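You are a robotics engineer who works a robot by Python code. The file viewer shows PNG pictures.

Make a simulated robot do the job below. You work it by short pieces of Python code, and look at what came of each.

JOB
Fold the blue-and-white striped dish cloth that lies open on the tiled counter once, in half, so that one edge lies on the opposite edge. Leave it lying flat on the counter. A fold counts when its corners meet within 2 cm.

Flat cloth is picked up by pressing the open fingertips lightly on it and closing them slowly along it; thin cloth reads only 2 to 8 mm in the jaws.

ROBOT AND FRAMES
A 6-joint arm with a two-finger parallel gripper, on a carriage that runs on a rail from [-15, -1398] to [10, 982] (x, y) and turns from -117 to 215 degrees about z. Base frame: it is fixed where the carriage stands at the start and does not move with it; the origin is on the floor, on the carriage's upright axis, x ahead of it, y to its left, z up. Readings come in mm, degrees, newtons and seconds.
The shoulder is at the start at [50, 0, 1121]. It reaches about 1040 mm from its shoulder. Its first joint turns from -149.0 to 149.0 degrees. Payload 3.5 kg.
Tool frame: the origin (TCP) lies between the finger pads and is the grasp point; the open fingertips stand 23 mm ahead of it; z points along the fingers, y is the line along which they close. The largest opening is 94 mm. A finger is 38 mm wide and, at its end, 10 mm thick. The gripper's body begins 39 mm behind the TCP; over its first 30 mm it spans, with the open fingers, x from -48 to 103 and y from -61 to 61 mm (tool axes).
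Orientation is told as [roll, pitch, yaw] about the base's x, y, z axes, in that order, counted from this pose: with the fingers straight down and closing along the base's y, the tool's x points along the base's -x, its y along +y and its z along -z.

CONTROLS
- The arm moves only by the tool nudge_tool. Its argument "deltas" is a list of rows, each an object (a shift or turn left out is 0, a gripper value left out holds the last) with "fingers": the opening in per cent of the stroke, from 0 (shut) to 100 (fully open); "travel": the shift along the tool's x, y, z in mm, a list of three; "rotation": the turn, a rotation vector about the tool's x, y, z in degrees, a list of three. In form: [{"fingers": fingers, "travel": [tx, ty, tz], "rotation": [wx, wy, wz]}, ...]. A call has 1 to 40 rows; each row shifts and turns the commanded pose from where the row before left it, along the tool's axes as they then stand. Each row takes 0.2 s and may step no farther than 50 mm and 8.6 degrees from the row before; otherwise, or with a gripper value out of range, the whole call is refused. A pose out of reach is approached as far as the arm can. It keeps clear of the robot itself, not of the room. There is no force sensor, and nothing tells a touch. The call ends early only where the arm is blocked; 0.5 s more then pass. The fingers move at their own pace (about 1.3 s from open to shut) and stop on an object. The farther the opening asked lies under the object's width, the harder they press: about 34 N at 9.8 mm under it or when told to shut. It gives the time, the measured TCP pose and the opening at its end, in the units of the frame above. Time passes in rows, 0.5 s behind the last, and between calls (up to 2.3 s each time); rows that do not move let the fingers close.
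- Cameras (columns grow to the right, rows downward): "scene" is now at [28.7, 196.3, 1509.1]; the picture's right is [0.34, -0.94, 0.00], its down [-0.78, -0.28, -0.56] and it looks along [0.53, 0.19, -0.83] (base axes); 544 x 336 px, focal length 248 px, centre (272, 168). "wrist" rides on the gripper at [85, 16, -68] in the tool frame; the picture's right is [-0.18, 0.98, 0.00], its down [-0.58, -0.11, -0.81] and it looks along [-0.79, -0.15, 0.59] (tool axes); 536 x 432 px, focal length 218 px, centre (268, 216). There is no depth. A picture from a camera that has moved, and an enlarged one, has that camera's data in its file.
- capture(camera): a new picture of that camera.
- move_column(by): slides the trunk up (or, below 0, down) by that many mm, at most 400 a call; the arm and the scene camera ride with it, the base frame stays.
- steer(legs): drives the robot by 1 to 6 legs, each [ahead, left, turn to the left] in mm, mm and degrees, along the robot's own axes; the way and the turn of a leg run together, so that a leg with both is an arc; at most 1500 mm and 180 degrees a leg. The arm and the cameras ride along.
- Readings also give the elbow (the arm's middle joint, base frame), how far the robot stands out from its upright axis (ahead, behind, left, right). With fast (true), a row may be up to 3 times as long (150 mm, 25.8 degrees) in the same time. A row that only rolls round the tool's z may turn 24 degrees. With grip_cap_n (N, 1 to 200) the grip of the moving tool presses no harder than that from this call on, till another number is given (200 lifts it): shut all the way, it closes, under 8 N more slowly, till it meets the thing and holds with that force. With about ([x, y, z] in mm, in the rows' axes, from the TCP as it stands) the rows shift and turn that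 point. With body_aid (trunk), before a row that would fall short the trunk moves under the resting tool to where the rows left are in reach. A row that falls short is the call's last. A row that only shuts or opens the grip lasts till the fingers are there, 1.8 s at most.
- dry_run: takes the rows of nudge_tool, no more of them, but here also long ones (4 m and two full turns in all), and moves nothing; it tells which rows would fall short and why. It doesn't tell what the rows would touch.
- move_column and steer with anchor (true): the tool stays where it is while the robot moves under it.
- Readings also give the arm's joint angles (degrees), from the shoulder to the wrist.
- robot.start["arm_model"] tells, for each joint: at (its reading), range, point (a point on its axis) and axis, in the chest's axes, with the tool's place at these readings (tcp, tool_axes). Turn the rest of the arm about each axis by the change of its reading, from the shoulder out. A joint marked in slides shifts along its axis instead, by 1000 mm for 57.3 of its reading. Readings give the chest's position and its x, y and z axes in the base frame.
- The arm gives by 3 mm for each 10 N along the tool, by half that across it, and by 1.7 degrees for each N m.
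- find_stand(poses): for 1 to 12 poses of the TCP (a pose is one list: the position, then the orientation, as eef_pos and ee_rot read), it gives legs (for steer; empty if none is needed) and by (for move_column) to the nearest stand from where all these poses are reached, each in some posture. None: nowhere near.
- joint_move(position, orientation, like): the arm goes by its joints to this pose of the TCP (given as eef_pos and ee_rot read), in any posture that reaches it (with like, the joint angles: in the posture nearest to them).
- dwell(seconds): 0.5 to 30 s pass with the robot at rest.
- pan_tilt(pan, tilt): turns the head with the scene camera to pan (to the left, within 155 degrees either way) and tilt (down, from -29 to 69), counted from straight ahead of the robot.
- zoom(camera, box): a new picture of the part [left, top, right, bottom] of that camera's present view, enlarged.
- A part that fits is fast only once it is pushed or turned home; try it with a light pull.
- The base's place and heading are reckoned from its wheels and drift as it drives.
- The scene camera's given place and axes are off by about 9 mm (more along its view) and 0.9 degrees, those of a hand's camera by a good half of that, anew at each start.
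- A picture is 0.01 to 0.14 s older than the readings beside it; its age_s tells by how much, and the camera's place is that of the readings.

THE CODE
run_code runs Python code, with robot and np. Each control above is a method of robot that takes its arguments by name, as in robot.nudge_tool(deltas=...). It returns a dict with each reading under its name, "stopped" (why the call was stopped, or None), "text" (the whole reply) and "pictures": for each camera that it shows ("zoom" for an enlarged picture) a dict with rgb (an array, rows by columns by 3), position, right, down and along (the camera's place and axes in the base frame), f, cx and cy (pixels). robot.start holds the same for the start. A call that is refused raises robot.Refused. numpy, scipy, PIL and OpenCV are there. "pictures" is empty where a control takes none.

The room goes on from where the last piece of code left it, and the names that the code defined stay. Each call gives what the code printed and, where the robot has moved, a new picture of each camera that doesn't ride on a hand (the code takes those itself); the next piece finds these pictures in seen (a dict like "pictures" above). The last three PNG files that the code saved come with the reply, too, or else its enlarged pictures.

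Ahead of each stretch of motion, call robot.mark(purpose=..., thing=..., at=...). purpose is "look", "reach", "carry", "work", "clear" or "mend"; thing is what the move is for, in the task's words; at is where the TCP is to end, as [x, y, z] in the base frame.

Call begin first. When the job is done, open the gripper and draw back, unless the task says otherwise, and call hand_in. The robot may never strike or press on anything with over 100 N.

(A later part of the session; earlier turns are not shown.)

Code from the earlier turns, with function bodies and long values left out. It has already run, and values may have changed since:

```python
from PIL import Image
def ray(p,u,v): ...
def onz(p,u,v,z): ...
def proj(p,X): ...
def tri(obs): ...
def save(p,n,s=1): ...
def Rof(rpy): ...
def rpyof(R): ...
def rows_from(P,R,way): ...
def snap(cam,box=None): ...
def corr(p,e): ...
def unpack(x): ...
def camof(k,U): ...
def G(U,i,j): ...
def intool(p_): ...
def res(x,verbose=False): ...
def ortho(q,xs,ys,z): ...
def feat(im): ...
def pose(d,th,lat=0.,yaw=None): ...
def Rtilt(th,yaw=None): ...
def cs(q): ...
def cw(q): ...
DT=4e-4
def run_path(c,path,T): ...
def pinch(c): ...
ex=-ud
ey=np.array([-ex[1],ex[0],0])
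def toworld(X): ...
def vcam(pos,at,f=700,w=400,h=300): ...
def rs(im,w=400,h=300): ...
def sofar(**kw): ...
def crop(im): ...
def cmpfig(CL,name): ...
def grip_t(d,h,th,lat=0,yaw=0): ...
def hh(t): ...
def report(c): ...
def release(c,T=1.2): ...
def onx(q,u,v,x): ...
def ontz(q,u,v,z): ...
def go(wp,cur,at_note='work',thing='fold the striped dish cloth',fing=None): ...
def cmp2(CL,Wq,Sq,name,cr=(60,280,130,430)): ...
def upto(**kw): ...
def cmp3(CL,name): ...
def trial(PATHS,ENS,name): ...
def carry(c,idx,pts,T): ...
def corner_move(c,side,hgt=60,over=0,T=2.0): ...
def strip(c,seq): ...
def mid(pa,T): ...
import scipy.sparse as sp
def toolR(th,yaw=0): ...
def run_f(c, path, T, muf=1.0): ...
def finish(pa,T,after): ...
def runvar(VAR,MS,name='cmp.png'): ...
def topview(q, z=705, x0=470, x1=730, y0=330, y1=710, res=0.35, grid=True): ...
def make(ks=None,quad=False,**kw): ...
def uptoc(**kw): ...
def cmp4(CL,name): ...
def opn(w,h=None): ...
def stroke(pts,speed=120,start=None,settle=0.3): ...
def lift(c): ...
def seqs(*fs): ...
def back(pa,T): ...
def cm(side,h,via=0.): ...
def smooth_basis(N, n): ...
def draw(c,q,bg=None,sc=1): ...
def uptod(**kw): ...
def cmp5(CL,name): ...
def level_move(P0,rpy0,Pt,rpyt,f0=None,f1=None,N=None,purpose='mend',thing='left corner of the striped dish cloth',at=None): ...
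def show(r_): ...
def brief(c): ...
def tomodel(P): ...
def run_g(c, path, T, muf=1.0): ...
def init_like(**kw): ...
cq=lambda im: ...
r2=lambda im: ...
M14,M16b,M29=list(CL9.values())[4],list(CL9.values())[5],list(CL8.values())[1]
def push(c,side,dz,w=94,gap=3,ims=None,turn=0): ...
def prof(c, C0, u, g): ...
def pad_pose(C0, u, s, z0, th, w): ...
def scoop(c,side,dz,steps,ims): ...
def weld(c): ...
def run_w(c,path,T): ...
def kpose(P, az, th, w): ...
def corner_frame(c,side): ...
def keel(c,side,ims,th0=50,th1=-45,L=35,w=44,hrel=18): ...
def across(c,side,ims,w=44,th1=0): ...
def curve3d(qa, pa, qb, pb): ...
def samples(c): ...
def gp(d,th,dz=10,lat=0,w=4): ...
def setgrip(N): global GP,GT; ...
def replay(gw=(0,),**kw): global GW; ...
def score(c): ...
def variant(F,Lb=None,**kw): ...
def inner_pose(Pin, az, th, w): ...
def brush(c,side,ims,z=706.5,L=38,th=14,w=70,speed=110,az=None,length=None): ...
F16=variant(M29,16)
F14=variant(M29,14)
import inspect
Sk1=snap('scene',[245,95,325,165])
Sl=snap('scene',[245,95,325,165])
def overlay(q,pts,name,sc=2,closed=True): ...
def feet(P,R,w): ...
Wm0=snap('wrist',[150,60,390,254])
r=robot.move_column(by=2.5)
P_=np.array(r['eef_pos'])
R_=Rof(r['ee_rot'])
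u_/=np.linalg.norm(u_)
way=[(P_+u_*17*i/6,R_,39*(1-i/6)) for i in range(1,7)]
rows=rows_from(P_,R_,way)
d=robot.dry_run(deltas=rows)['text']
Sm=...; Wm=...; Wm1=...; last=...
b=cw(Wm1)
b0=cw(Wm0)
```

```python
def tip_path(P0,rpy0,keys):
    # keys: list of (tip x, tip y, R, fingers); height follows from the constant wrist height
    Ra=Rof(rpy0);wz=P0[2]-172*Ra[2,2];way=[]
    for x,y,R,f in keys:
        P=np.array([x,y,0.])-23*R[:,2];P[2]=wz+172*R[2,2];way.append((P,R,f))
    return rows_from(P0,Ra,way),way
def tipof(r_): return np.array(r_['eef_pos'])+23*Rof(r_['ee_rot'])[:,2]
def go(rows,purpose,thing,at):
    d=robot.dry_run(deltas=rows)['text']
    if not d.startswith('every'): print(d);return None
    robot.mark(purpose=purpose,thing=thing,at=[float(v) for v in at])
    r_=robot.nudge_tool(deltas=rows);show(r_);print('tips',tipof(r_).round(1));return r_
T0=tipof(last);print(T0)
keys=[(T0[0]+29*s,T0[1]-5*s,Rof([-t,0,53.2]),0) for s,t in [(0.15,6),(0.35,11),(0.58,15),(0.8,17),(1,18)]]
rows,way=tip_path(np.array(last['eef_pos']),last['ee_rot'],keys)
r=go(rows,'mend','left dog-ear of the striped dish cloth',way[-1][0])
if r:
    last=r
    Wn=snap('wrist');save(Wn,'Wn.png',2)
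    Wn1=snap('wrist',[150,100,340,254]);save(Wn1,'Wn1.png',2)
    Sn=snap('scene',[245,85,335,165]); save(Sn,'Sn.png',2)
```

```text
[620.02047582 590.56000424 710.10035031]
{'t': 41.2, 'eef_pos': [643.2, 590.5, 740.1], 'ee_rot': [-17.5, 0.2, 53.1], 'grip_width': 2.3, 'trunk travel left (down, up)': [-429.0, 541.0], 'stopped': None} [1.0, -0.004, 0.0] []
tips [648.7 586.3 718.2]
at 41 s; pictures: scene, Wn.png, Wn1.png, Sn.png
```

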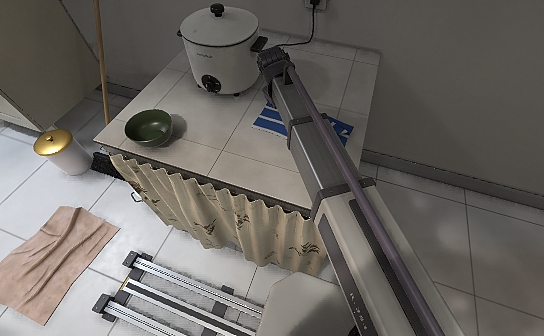

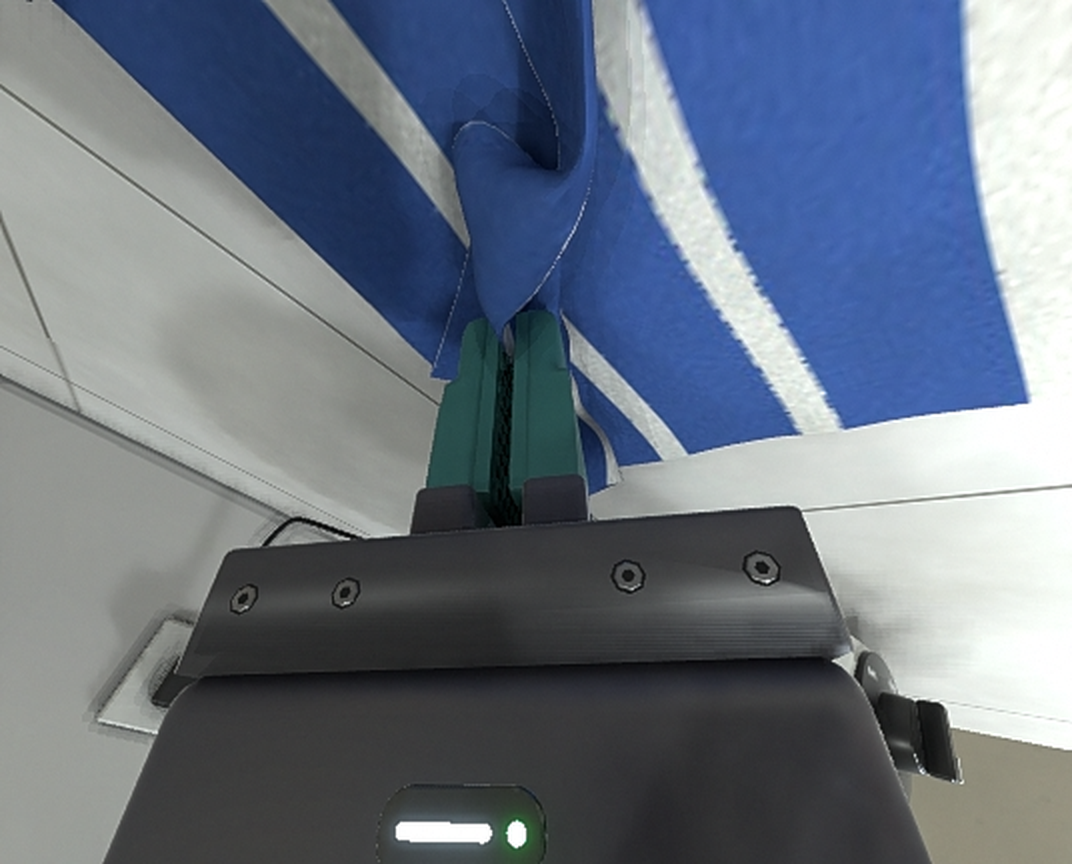

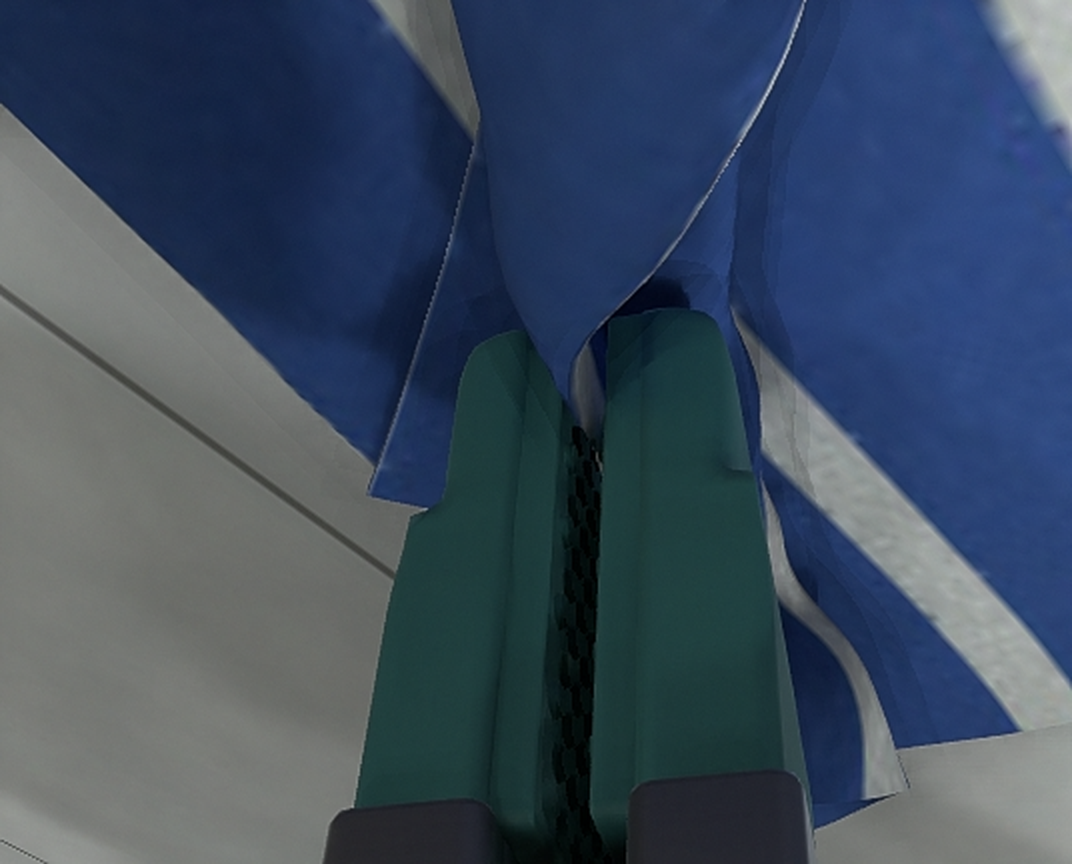

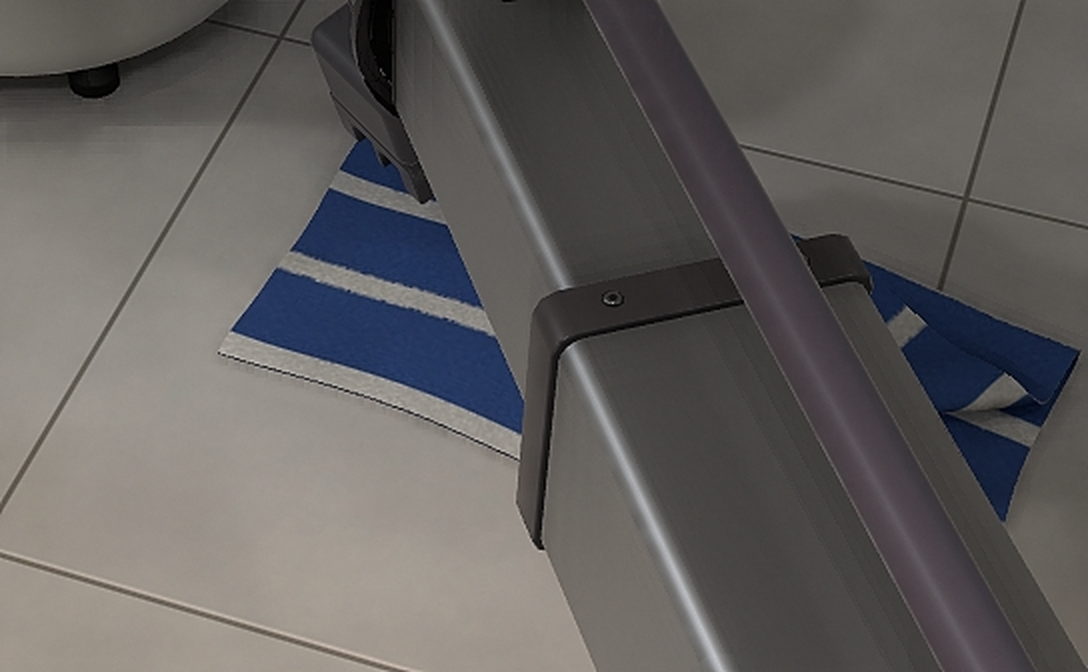

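```python
b=cw(Wn1)
for z in (706,709,712,715): print(z,'tip',onz(b,368/2,494/2,z).round(1),'bound',[onz(b,u/2,v/2,z).round(1)[:2] for u,v in [(373,465),(200,295),(0,105)]])
print('NL',onz(cs(Sn),218/2,353/2,701).round(1),onz(cs(Sm),218/2,368/2,701).round(1),onz(cs(Sl),226/2,391/2,701).round(1))
print('FR',onz(cs(Sn),1078/2,352/2,710).round(1),onz(cs(Sm),1080/2,343/2,710).round(1))
Image.fromarray(topview(cw(Wn),z=708,x0=530,x1=730,y0=480,y1=700,res=0.25)).save('tv.png')
print(b['position'])
```

```text
706 tip [700.3 577.5 706. ] bound [array([693.9, 574.7]), array([687.6, 546.1]), array([682.6, 520.2])]
709 tip [695.6 576.4 709. ] bound [array([689.5, 573.7]), array([683.4, 546. ]), array([678.6, 521. ])]
712 tip [691.  575.3 712. ] bound [array([685.1, 572.7]), array([679.2, 546. ]), array([674.5, 521.7])]
715 tip [686.4 574.2 715. ] bound [array([680.7, 571.6]), array([674.9, 545.9]), array([670.5, 522.5])]
NL [544.5 674.1 701. ] [537.3 671.1 701. ] [535.5 670.1 701. ]
FR [644.  364.1 710. ] [649. 364. 710.]
[558.78308756 543.635471   797.87152628]
at 41 s; pictures: tv.png
```

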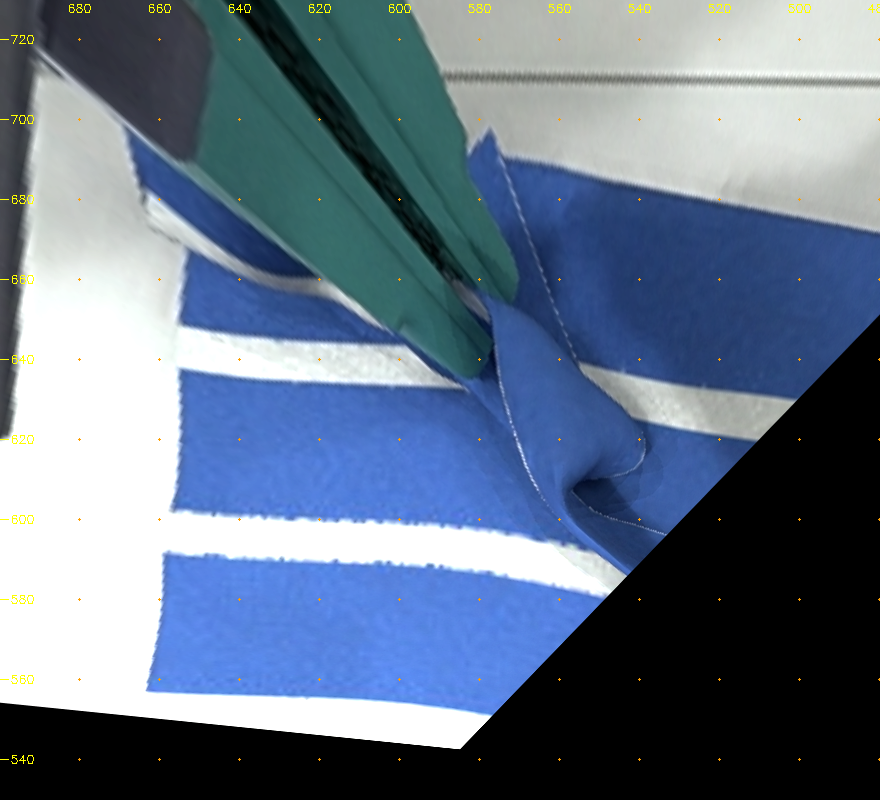

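```python
T0=tipof(last)
keys=[(T0[0]+16*s,T0[1]-4*s,Rof([-t,0,53.2]),0) for s,t in [(0.25,21.5),(0.6,23.5),(1,24)]]
rows,way=tip_path(np.array(last['eef_pos']),last['ee_rot'],keys)
r=go(rows,'mend','left dog-ear of the striped dish cloth',way[-1][0])
if r:
    last=r
    Wo=snap('wrist');save(Wo,'Wo.png',2)
    Wo1=snap('wrist',[150,100,340,254]);save(Wo1,'Wo1.png',2)
    So=snap('scene',[245,85,335,165])
    Image.fromarray(topview(cw(Wo),z=710,x0=530,x1=730,y0=480,y1=700,res=0.25)).save('tv.png')
```

```text
{'t': 42.4, 'eef_pos': [658.1, 586.8, 747.6], 'ee_rot': [-24.2, -0.4, 53.4], 'grip_width': 2.3, 'trunk travel left (down, up)': [-429.0, 541.0], 'stopped': None} [1.0, -0.004, 0.0] []
tips [665.8 581.3 726.6]
at 42 s; pictures: scene, Wo.png, Wo1.png, tv.png
```

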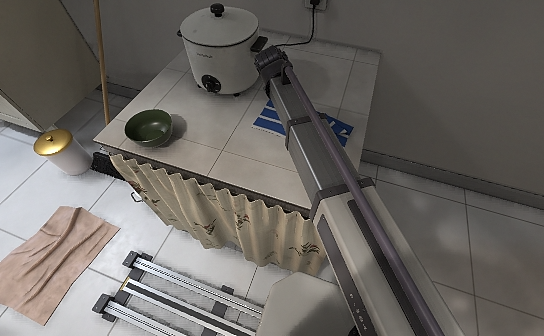

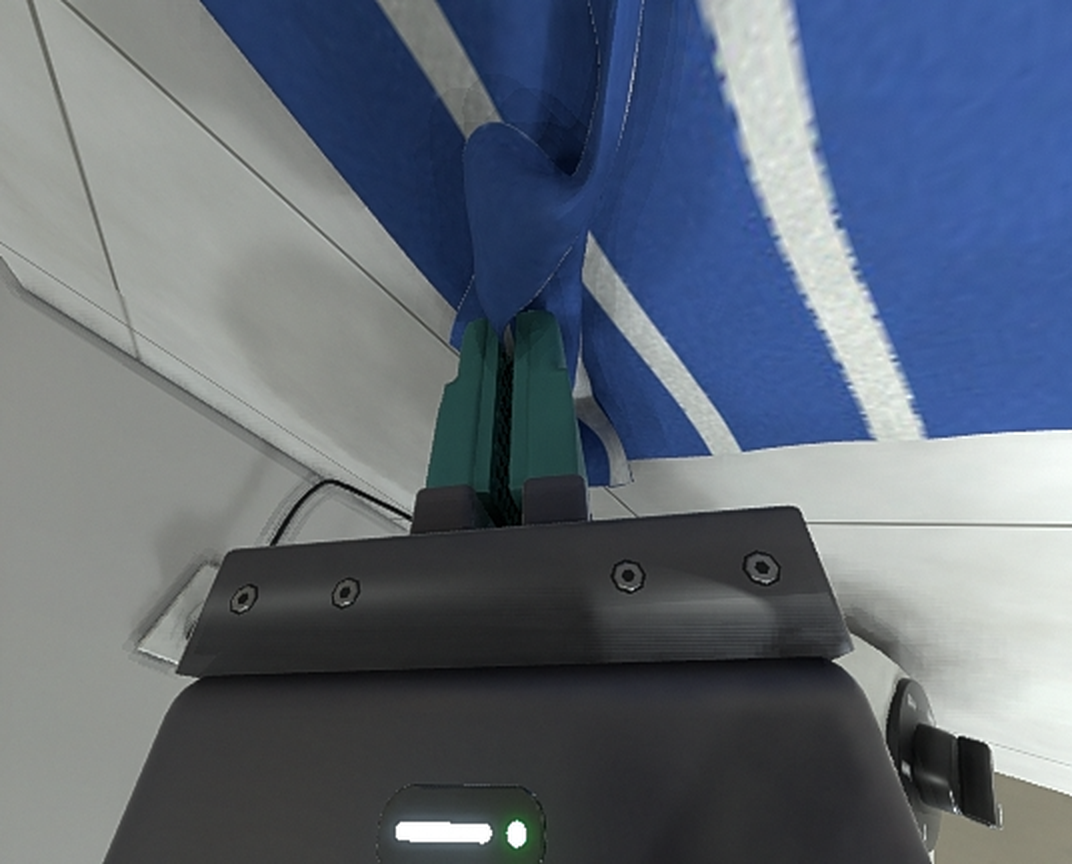

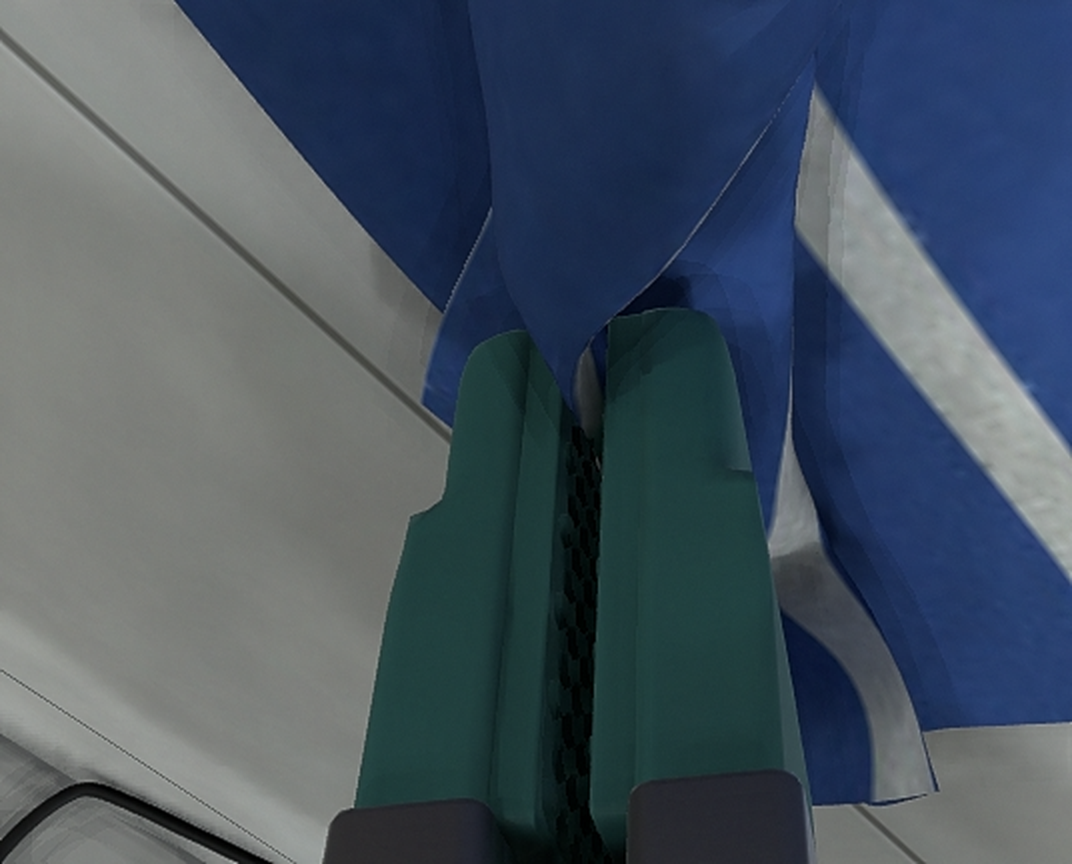

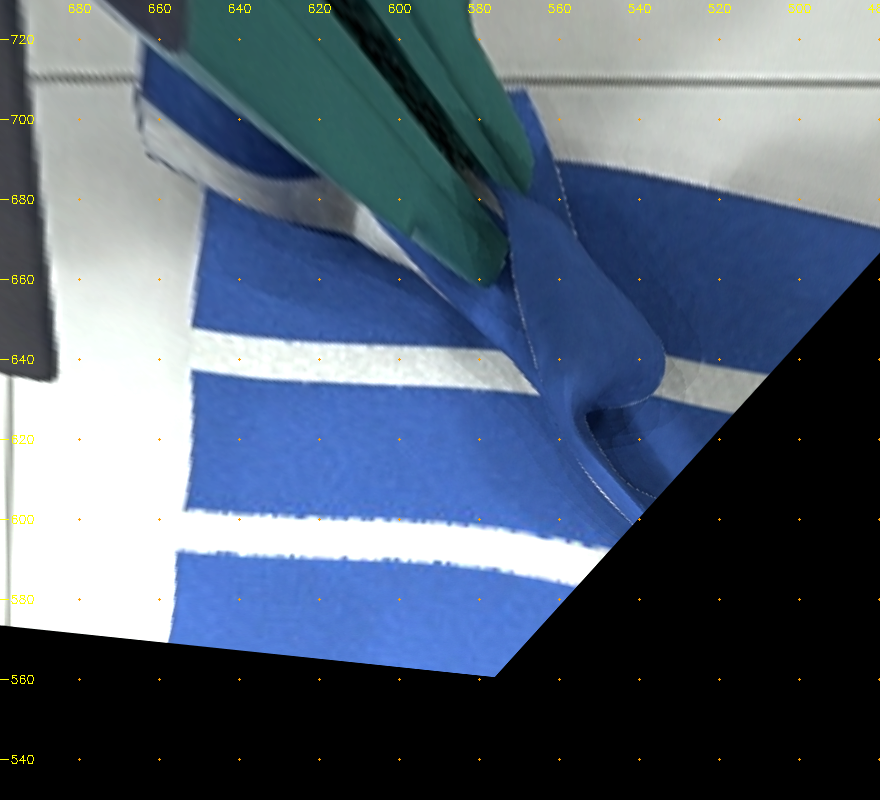

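```python
T0=tipof(last)
keys=[(T0[0]+6.4*s,T0[1]-4.8*s,Rof([-t,0,53.3]),f) for s,t,f in [(0.5,25.2,11),(1,26.3,22)]]
rows,way=tip_path(np.array(last['eef_pos']),last['ee_rot'],keys)
r=go(rows,'mend','left dog-ear of the striped dish cloth',way[-1][0]+[0,0,35])
if r:
    Wp0=snap('wrist',[150,100,340,254]);save(Wp0,'Wp0.png',2)
    last=robot.move_column(by=35);show(last)
    Wp=snap('wrist');save(Wp,'Wp.png',2)
    Wp1=snap('wrist',[170,40,340,177]);save(Wp1,'Wp1.png',2)
```

```text
{'t': 43.4, 'eef_pos': [663.8, 583.0, 750.6], 'ee_rot': [-26.1, 0.5, 53.4], 'grip_width': 20.3, 'trunk travel left (down, up)': [-429.0, 541.0], 'stopped': None} [1.0, -0.004, 0.0] []
tips [671.8 576.8 729.9]
{'t': 44.3, 'eef_pos': [662.8, 583.1, 785.8], 'ee_rot': [-26.1, 0.4, 53.4], 'grip_width': 20.3, 'trunk travel left (down, up)': [-464.0, 506.0], 'stopped': None} [1.0, -0.004, 0.0] []
at 44 s; pictures: scene, Wp0.png, Wp.png, Wp1.png
```

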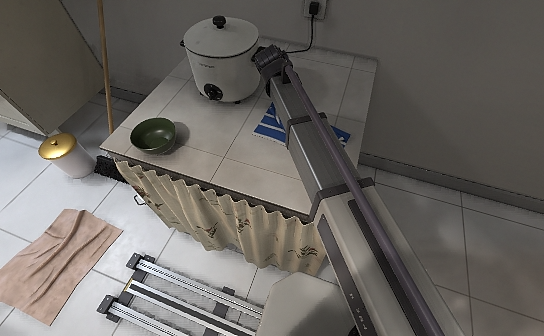

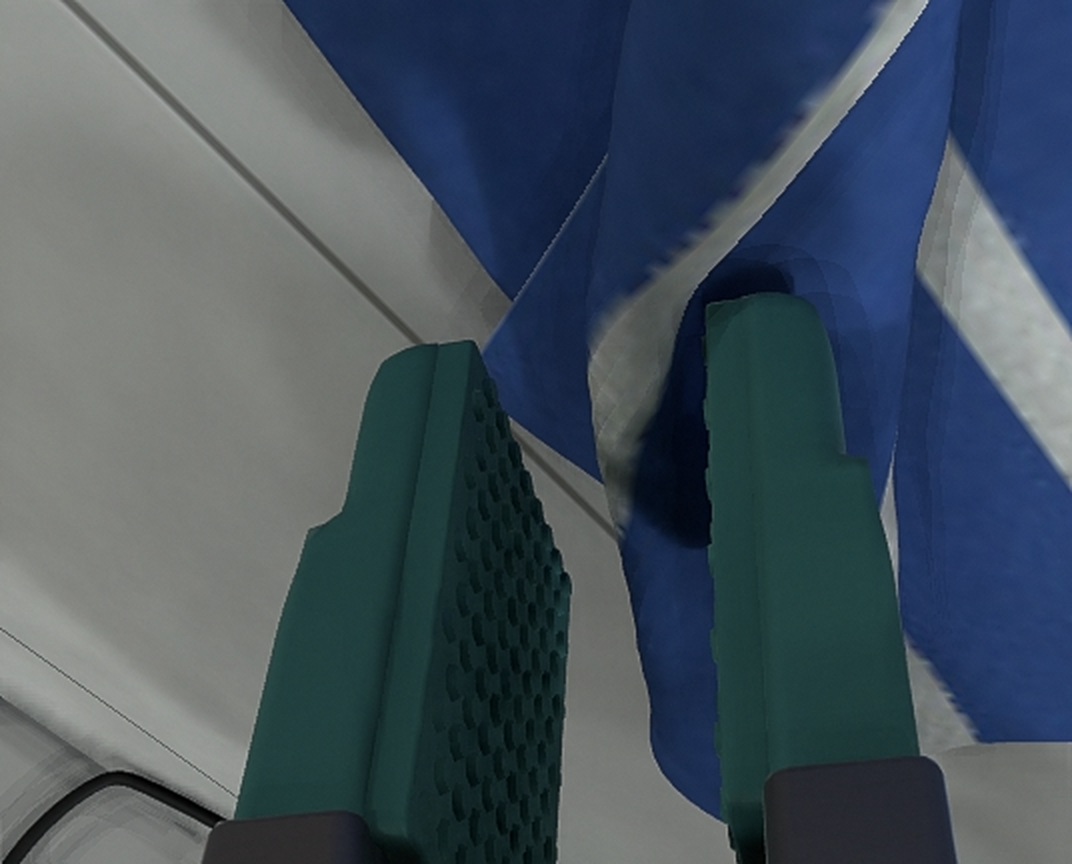

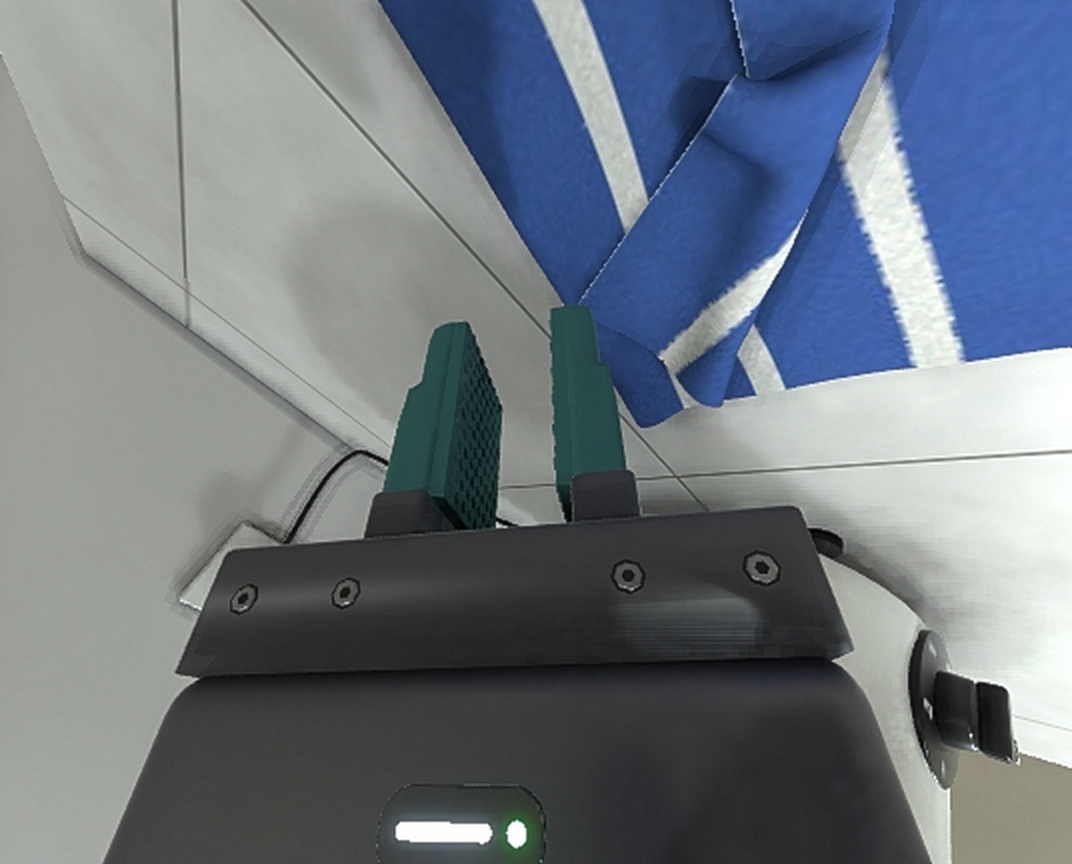

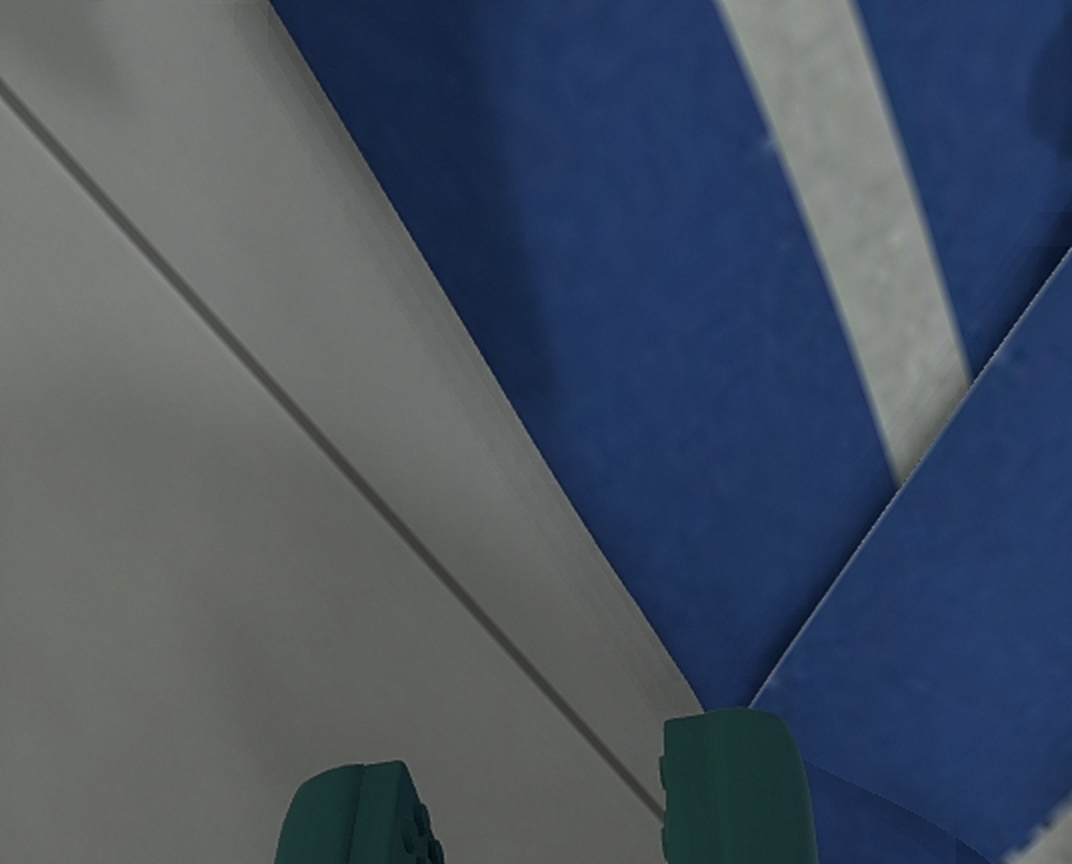

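```python
Wp2=snap('wrist',[260,110,400,223]);save(Wp2,'Wp2.png',2)
Sp=snap('scene',[245,95,360,166]); save(Sp,'Sp.png',2)
Image.fromarray(topview(cw(Wp),z=711,x0=530,x1=730,y0=480,y1=700,res=0.25)).save('tv.png')
print(cw(Wp)['position'])
```

```text
[572.95516159 542.62075888 836.02736739]
at 44 s; pictures: Wp2.png, Sp.png, tv.png
```

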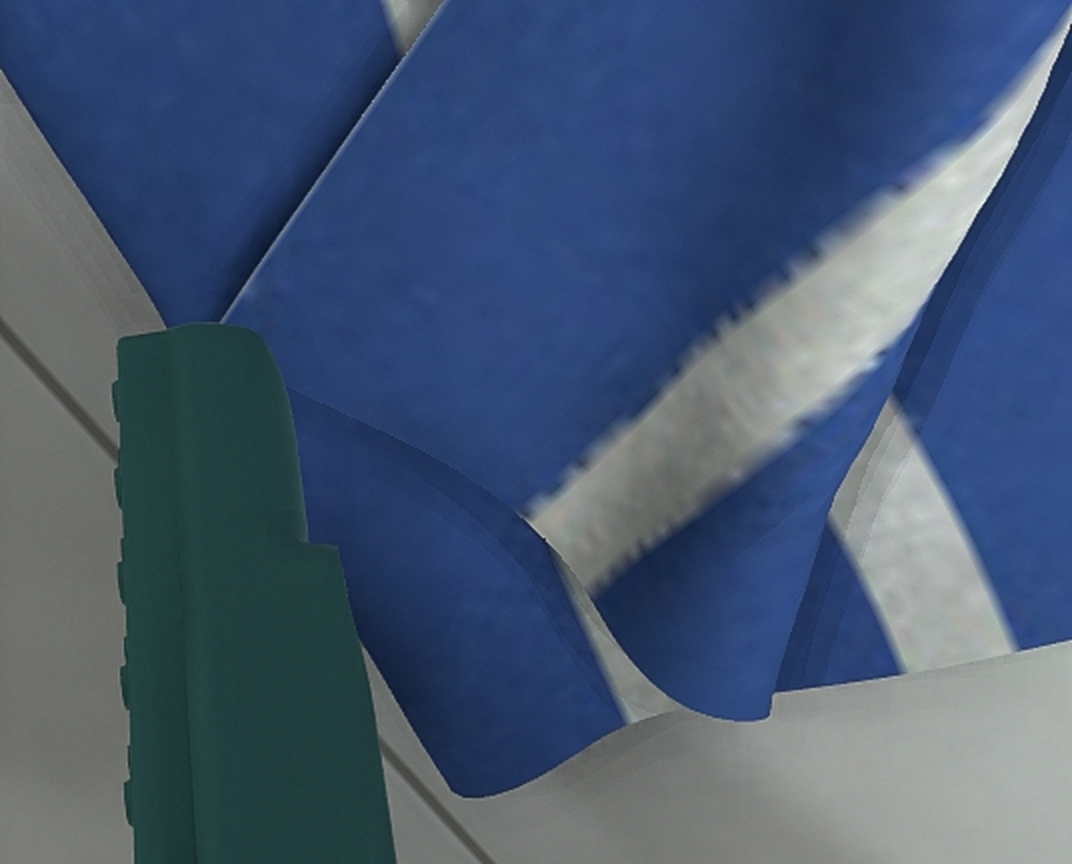

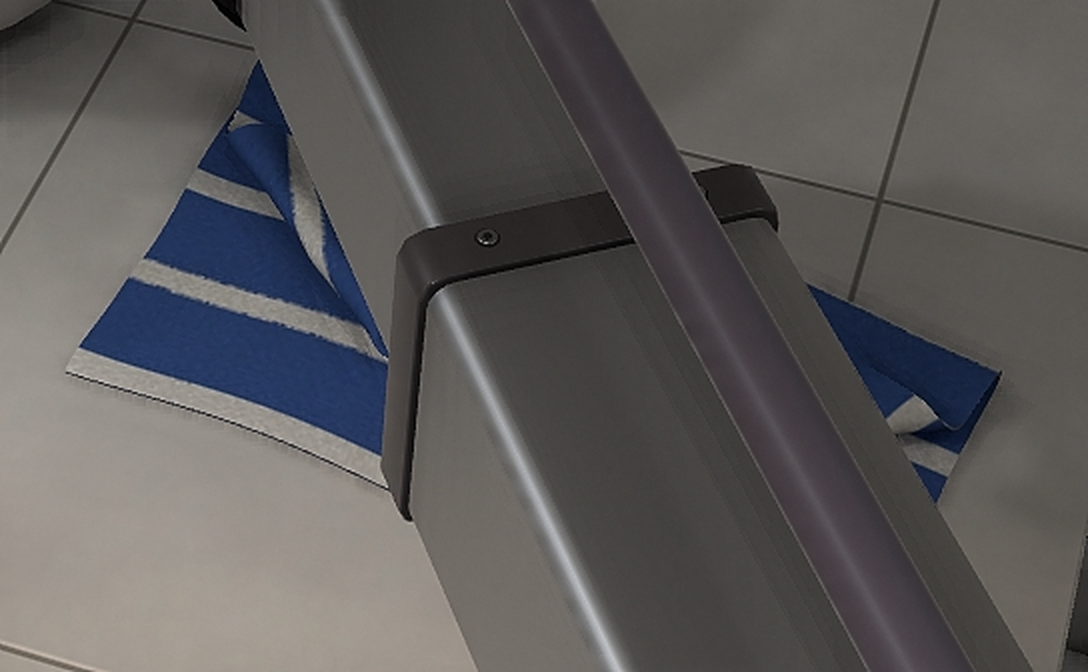

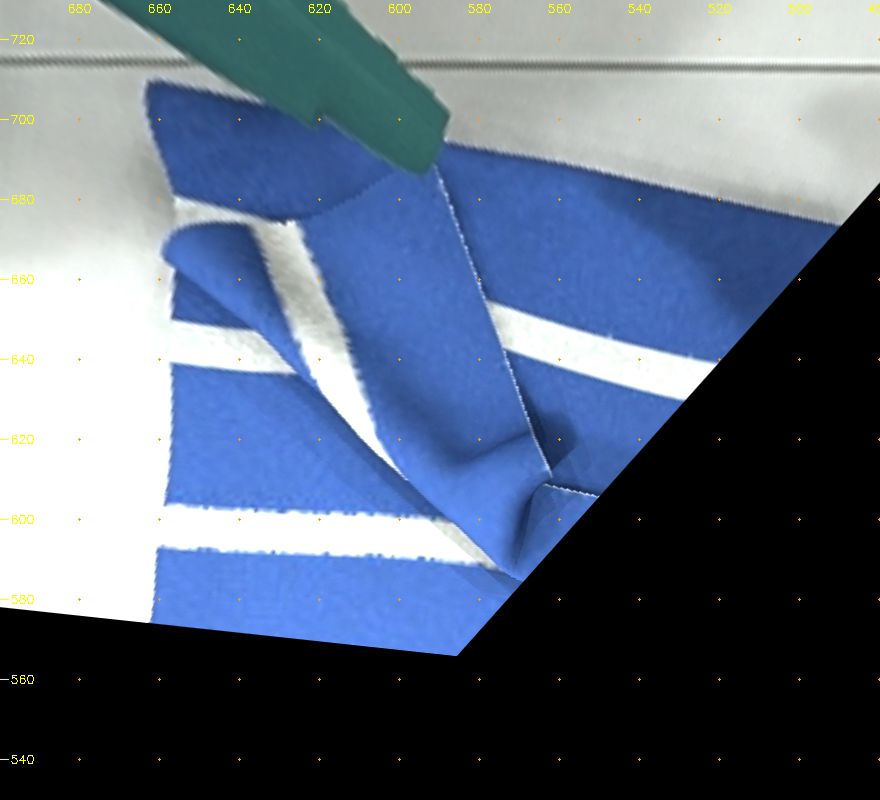

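```python
import types
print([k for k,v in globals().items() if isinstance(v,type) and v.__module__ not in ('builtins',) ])
for n in ['F16','F14','M29','M14','M16b']:
    c=globals().get(n);print(n,type(c),{k:(v if np.isscalar(v) else getattr(v,'shape',type(v))) for k,v in vars(c).items()} if c is not None and hasattr(c,'__dict__') else c)
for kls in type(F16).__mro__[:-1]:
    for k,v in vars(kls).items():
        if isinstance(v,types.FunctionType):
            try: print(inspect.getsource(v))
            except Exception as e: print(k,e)
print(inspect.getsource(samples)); print(DT,ex,ey)
import os;print(os.cpu_count())
import shutil;print(shutil.which('gcc'),shutil.which('cc'),shutil.which('g++'),shutil.which('clang'))
```

```text
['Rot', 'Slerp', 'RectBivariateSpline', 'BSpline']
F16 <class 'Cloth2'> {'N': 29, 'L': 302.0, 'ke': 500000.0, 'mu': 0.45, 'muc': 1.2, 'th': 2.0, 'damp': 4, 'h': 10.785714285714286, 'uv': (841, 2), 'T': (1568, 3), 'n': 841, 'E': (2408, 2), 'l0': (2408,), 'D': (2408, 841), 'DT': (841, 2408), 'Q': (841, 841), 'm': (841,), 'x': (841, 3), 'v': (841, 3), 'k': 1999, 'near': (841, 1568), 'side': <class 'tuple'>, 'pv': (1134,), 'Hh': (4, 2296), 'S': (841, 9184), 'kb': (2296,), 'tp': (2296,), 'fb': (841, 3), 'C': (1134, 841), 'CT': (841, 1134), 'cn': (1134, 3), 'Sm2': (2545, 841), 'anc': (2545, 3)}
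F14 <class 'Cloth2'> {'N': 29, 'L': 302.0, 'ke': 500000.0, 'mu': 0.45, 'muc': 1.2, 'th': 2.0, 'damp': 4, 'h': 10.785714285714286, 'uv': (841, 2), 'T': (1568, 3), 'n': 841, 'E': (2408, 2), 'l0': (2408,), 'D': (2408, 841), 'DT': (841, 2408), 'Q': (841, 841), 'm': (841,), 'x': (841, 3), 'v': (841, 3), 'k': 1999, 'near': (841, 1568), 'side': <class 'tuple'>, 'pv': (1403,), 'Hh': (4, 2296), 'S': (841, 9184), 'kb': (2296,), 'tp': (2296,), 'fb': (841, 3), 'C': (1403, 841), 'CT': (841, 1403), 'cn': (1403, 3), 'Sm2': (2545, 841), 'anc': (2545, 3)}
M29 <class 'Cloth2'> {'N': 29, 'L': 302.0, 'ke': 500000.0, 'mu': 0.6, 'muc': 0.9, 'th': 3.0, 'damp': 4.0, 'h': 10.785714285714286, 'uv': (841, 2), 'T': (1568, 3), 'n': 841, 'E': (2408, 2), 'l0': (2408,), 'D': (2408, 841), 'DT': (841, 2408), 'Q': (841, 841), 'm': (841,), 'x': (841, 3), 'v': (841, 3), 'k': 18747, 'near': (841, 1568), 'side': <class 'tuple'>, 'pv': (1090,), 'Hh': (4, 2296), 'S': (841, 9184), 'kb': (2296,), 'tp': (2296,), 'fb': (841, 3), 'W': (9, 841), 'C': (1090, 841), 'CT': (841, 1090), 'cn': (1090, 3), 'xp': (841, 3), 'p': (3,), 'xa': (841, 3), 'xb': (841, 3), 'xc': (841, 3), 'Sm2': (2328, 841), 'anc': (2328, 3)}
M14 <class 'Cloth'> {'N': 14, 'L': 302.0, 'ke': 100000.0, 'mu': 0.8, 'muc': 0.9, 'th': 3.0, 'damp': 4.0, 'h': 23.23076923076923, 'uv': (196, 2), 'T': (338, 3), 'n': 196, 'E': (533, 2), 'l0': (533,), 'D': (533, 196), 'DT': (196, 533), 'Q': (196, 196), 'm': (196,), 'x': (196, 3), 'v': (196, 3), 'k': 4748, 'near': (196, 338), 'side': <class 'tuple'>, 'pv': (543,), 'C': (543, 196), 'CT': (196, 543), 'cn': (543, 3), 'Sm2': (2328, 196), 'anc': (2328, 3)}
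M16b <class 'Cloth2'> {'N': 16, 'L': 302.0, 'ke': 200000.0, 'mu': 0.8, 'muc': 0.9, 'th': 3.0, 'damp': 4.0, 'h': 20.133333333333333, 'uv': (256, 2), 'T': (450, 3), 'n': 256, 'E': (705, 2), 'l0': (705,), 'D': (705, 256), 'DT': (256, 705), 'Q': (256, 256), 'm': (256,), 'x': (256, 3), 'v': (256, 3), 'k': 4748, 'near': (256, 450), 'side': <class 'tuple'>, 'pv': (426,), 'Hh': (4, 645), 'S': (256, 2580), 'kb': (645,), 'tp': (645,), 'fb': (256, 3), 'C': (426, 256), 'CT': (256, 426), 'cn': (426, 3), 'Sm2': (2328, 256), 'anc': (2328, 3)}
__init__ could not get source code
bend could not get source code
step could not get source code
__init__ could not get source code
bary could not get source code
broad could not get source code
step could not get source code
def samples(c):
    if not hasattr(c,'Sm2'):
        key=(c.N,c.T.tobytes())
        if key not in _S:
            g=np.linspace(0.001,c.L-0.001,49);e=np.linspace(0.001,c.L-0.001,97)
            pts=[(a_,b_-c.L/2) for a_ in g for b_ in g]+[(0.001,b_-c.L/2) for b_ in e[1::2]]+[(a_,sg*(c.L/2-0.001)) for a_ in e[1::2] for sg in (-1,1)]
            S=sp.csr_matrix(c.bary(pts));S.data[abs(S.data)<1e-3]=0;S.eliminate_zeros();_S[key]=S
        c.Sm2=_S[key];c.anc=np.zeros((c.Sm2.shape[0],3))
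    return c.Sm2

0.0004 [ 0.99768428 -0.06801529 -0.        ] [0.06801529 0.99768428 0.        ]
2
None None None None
at 44 s; pictures: none, as the robot has not moved
```

```python
Wp3=snap('wrist',[310,0,470,129]);save(Wp3,'Wp3.png',2)
import importlib.util,time,copy
print([m for m in ('numba','cffi','torch','jax','mujoco','Cython','numexpr','matplotlib') if importlib.util.find_spec(m)])
ims=[]
for n in ['F16','F14','M29','M16b']:
    c=globals()[n];print(n,report(c),c.kb.mean(),c.tp.mean(),c.m.mean())
    ims.append(draw(c,cs(Sk1),bg=110))
Image.fromarray(np.vstack([np.hstack(ims[:2]),np.hstack(ims[2:])])).save('mod.png')
c=copy.deepcopy(F16);t=time.time();release(c,0.1);print(time.time()-t)
import dis
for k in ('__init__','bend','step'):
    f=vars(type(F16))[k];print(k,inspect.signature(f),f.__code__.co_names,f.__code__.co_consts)
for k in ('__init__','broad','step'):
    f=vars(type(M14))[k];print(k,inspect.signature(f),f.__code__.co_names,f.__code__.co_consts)
```

```text
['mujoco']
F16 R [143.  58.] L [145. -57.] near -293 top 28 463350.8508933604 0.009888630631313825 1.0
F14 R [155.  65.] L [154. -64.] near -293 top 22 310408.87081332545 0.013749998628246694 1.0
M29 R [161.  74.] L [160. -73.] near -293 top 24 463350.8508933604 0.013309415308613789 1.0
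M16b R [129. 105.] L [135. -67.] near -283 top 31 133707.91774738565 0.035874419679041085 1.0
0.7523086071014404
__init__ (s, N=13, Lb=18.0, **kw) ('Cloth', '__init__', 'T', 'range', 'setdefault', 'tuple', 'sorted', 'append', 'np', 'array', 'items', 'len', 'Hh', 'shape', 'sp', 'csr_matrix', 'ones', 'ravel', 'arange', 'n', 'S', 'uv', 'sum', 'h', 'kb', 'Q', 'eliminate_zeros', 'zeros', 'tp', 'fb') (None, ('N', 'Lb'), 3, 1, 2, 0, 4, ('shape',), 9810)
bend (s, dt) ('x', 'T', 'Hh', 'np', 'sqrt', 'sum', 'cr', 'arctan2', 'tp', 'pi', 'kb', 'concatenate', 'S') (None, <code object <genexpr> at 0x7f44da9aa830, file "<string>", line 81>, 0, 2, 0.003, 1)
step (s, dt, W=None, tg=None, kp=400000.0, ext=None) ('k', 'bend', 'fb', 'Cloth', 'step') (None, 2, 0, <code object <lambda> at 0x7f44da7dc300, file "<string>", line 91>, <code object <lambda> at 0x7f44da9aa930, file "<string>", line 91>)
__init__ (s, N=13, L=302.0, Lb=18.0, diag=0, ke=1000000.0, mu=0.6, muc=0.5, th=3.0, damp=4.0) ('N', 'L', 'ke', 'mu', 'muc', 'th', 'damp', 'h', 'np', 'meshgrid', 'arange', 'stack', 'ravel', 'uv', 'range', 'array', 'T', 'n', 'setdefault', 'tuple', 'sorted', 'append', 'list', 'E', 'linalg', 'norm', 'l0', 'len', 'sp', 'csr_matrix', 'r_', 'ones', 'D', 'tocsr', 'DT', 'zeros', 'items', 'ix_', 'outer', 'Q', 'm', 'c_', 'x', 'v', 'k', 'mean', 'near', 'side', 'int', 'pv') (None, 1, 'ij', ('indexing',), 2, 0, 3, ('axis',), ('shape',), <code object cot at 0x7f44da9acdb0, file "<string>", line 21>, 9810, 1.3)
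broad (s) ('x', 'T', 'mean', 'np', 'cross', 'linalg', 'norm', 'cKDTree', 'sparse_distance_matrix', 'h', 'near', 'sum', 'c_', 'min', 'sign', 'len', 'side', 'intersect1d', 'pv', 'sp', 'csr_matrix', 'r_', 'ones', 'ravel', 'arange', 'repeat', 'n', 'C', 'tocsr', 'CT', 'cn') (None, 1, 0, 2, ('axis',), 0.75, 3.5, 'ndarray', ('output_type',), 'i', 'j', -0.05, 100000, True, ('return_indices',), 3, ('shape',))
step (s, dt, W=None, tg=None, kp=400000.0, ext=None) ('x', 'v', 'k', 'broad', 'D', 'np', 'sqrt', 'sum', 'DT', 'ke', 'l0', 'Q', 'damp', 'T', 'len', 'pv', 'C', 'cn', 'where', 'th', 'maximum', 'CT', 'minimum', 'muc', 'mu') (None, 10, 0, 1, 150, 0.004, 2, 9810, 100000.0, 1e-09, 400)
at 44 s; pictures: Wp3.png, mod.png
```

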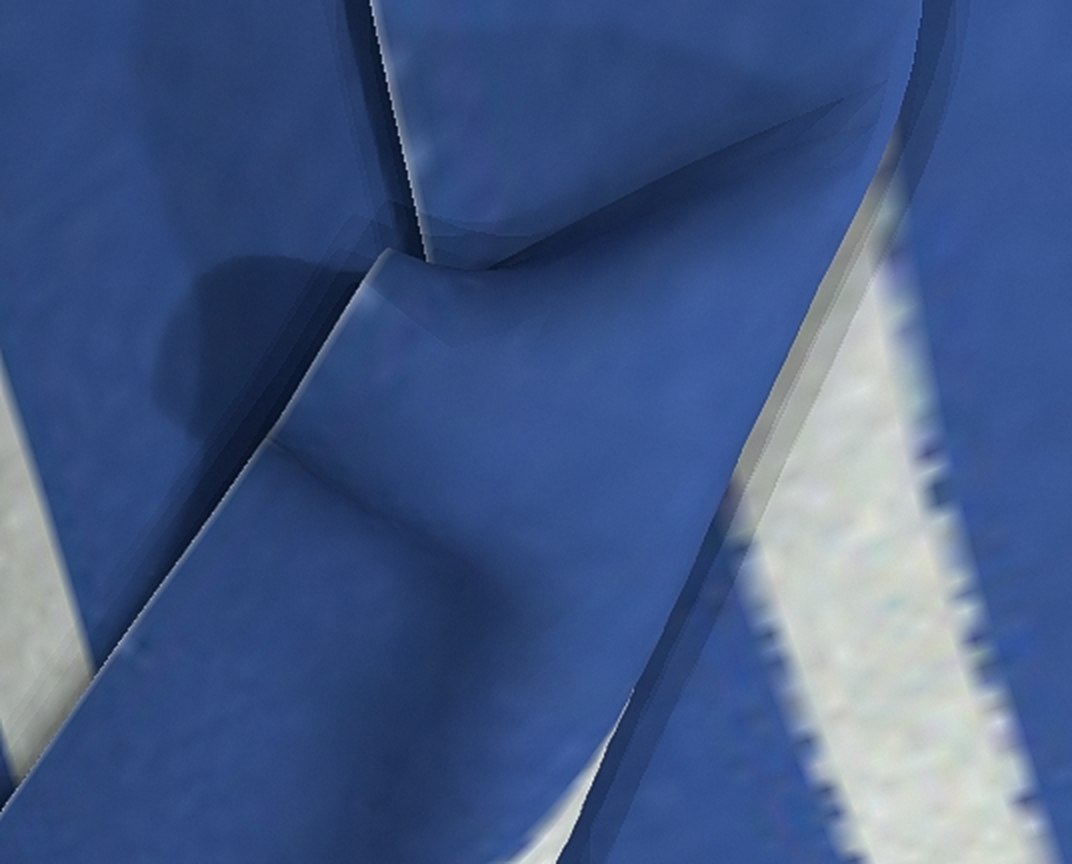

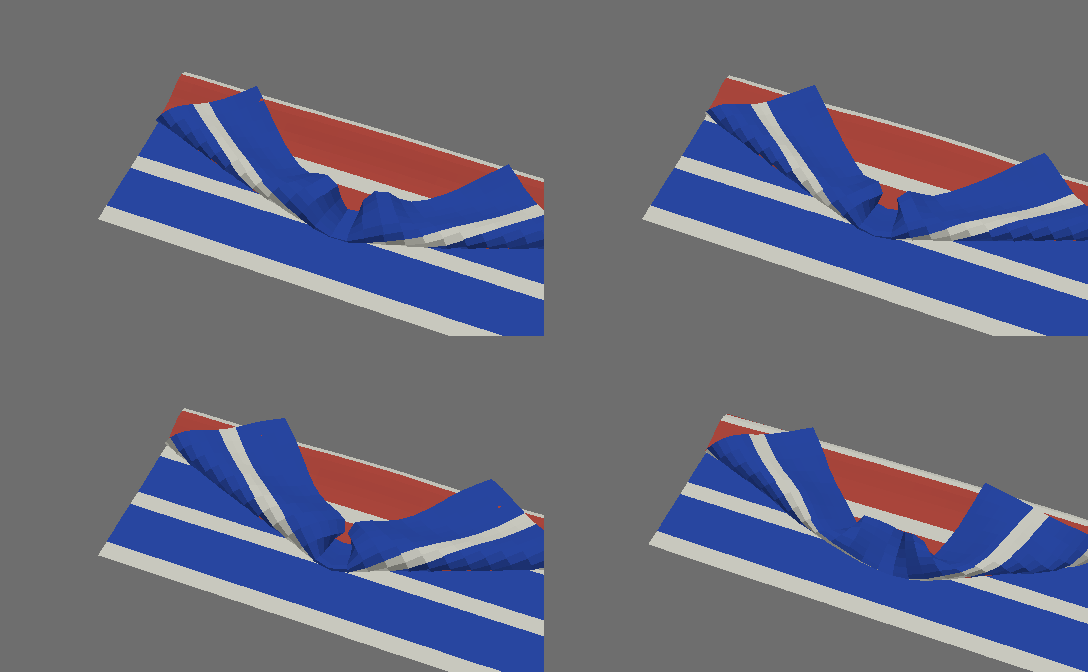

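```python
def hold(c,pts,tg,T,settle=0.25,kp=1.5e5):
    W=sp.csr_matrix(c.bary([(min(max(a_,.001),c.L-.001),min(max(b_,-c.L/2+.001),c.L/2-.001)) for a_,b_ in pts]));WT=W.T.tocsr();x0=W@c.x;tg=tomodel(tg);n=int(T/DT)
    for k in range(n+int(settle/DT)):
        s=min(1,(k+1)/n);s=3*s*s-2*s**3;t_=x0+(tg-x0)*s
        c.step(DT,ext=lambda z: WT@(kp*(t_-W@z.x)))
def at_(c,a_,b_): return toworld(c.bary([(min(max(a_,.001),c.L-.001),min(max(b_,-c.L/2+.001),c.L/2-.001))])@c.x)[0].round(0)
def rep2(c):
    return 'tipL %s tipR %s NL %s NR %s mid %s up94 %s xmax %.0f top %.0f'%(at_(c,0,151),at_(c,0,-151),at_(c,302,151),at_(c,302,-151),at_(c,0,0),at_(c,94,30),toworld(c.x)[c.N*8:,0].max(),c.x[:,2].max()+700.5)
def topq(x=600,y=520,h=420):
    return dict(rgb=np.zeros((300,400,3),np.uint8),position=np.array([x,y,700.+h]),right=np.array([0,-1.,0]),down=np.array([-1.,0,0]),along=np.array([0,0,-1.]),f=420.,cx=200,cy=150)
def sheet(cs_,name,q=None,cols=3):
    ims=[draw(c,q or topq(),bg=110) for c in cs_]
    while len(ims)%cols: ims.append(ims[0]*0)
    Image.fromarray(np.vstack([np.hstack(ims[i:i+cols]) for i in range(0,len(ims),cols)])).save(name)
print(rep2(F14))
pts=[(302,151),(302,-151),(302,0),(0,151),(38,151),(0,-151),(0,12),(0,-25),(94,0),(190,140),(190,-140)]
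tg=[(536,671,700.7),(503,368,700.7),(521,519,700.7),(669,570,714),(655,606,707),(656,466,713),(582,530,706),(578,494,707),(616,512,703),(646,657,700.7),(616,370,700.7)]
print([at_(F14,*p_) for p_ in pts])
G={}
t=time.time()
for Lb in (12,14):
    c=copy.deepcopy(F14);c.kb=c.kb*(Lb/14)**3
    hold(c,pts,tg,0.8,0.3);c1=copy.deepcopy(c);release(c,1.0);G[Lb]=(c1,c);print(Lb,rep2(c),time.time()-t)
sheet([G[12][0],G[12][1],G[14][0],G[14][1]],'mod.png',q=cs(Sk1),cols=2)
```

```text
tipL [664. 598. 712.] tipR [653. 427. 712.] NL [514. 672. 700.] NR [494. 372. 700.] mid [574. 517. 704.] up94 [603. 546. 702.] xmax 665 top 722
[array([514., 672., 700.]), array([494., 372., 700.]), array([504., 522., 700.]), array([664., 598., 712.]), array([640., 627., 707.]), array([653., 427., 712.]), array([575., 527., 705.]), array([575., 513., 716.]), array([601., 516., 702.]), array([625., 654., 700.]), array([606., 375., 700.])]
12 tipL [675. 581. 710.] tipR [662. 452. 710.] NL [528. 673. 700.] NR [500. 371. 700.] mid [581. 514. 707.] up94 [613. 543. 702.] xmax 678 top 726 17.736373901367188
14 tipL [664. 577. 711.] tipR [632. 456. 706.] NL [527. 673. 700.] NR [499. 371. 700.] mid [529. 514. 720.] up94 [614. 543. 702.] xmax 678 top 721 33.53704380989075
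at 44 s; pictures: mod.png
```

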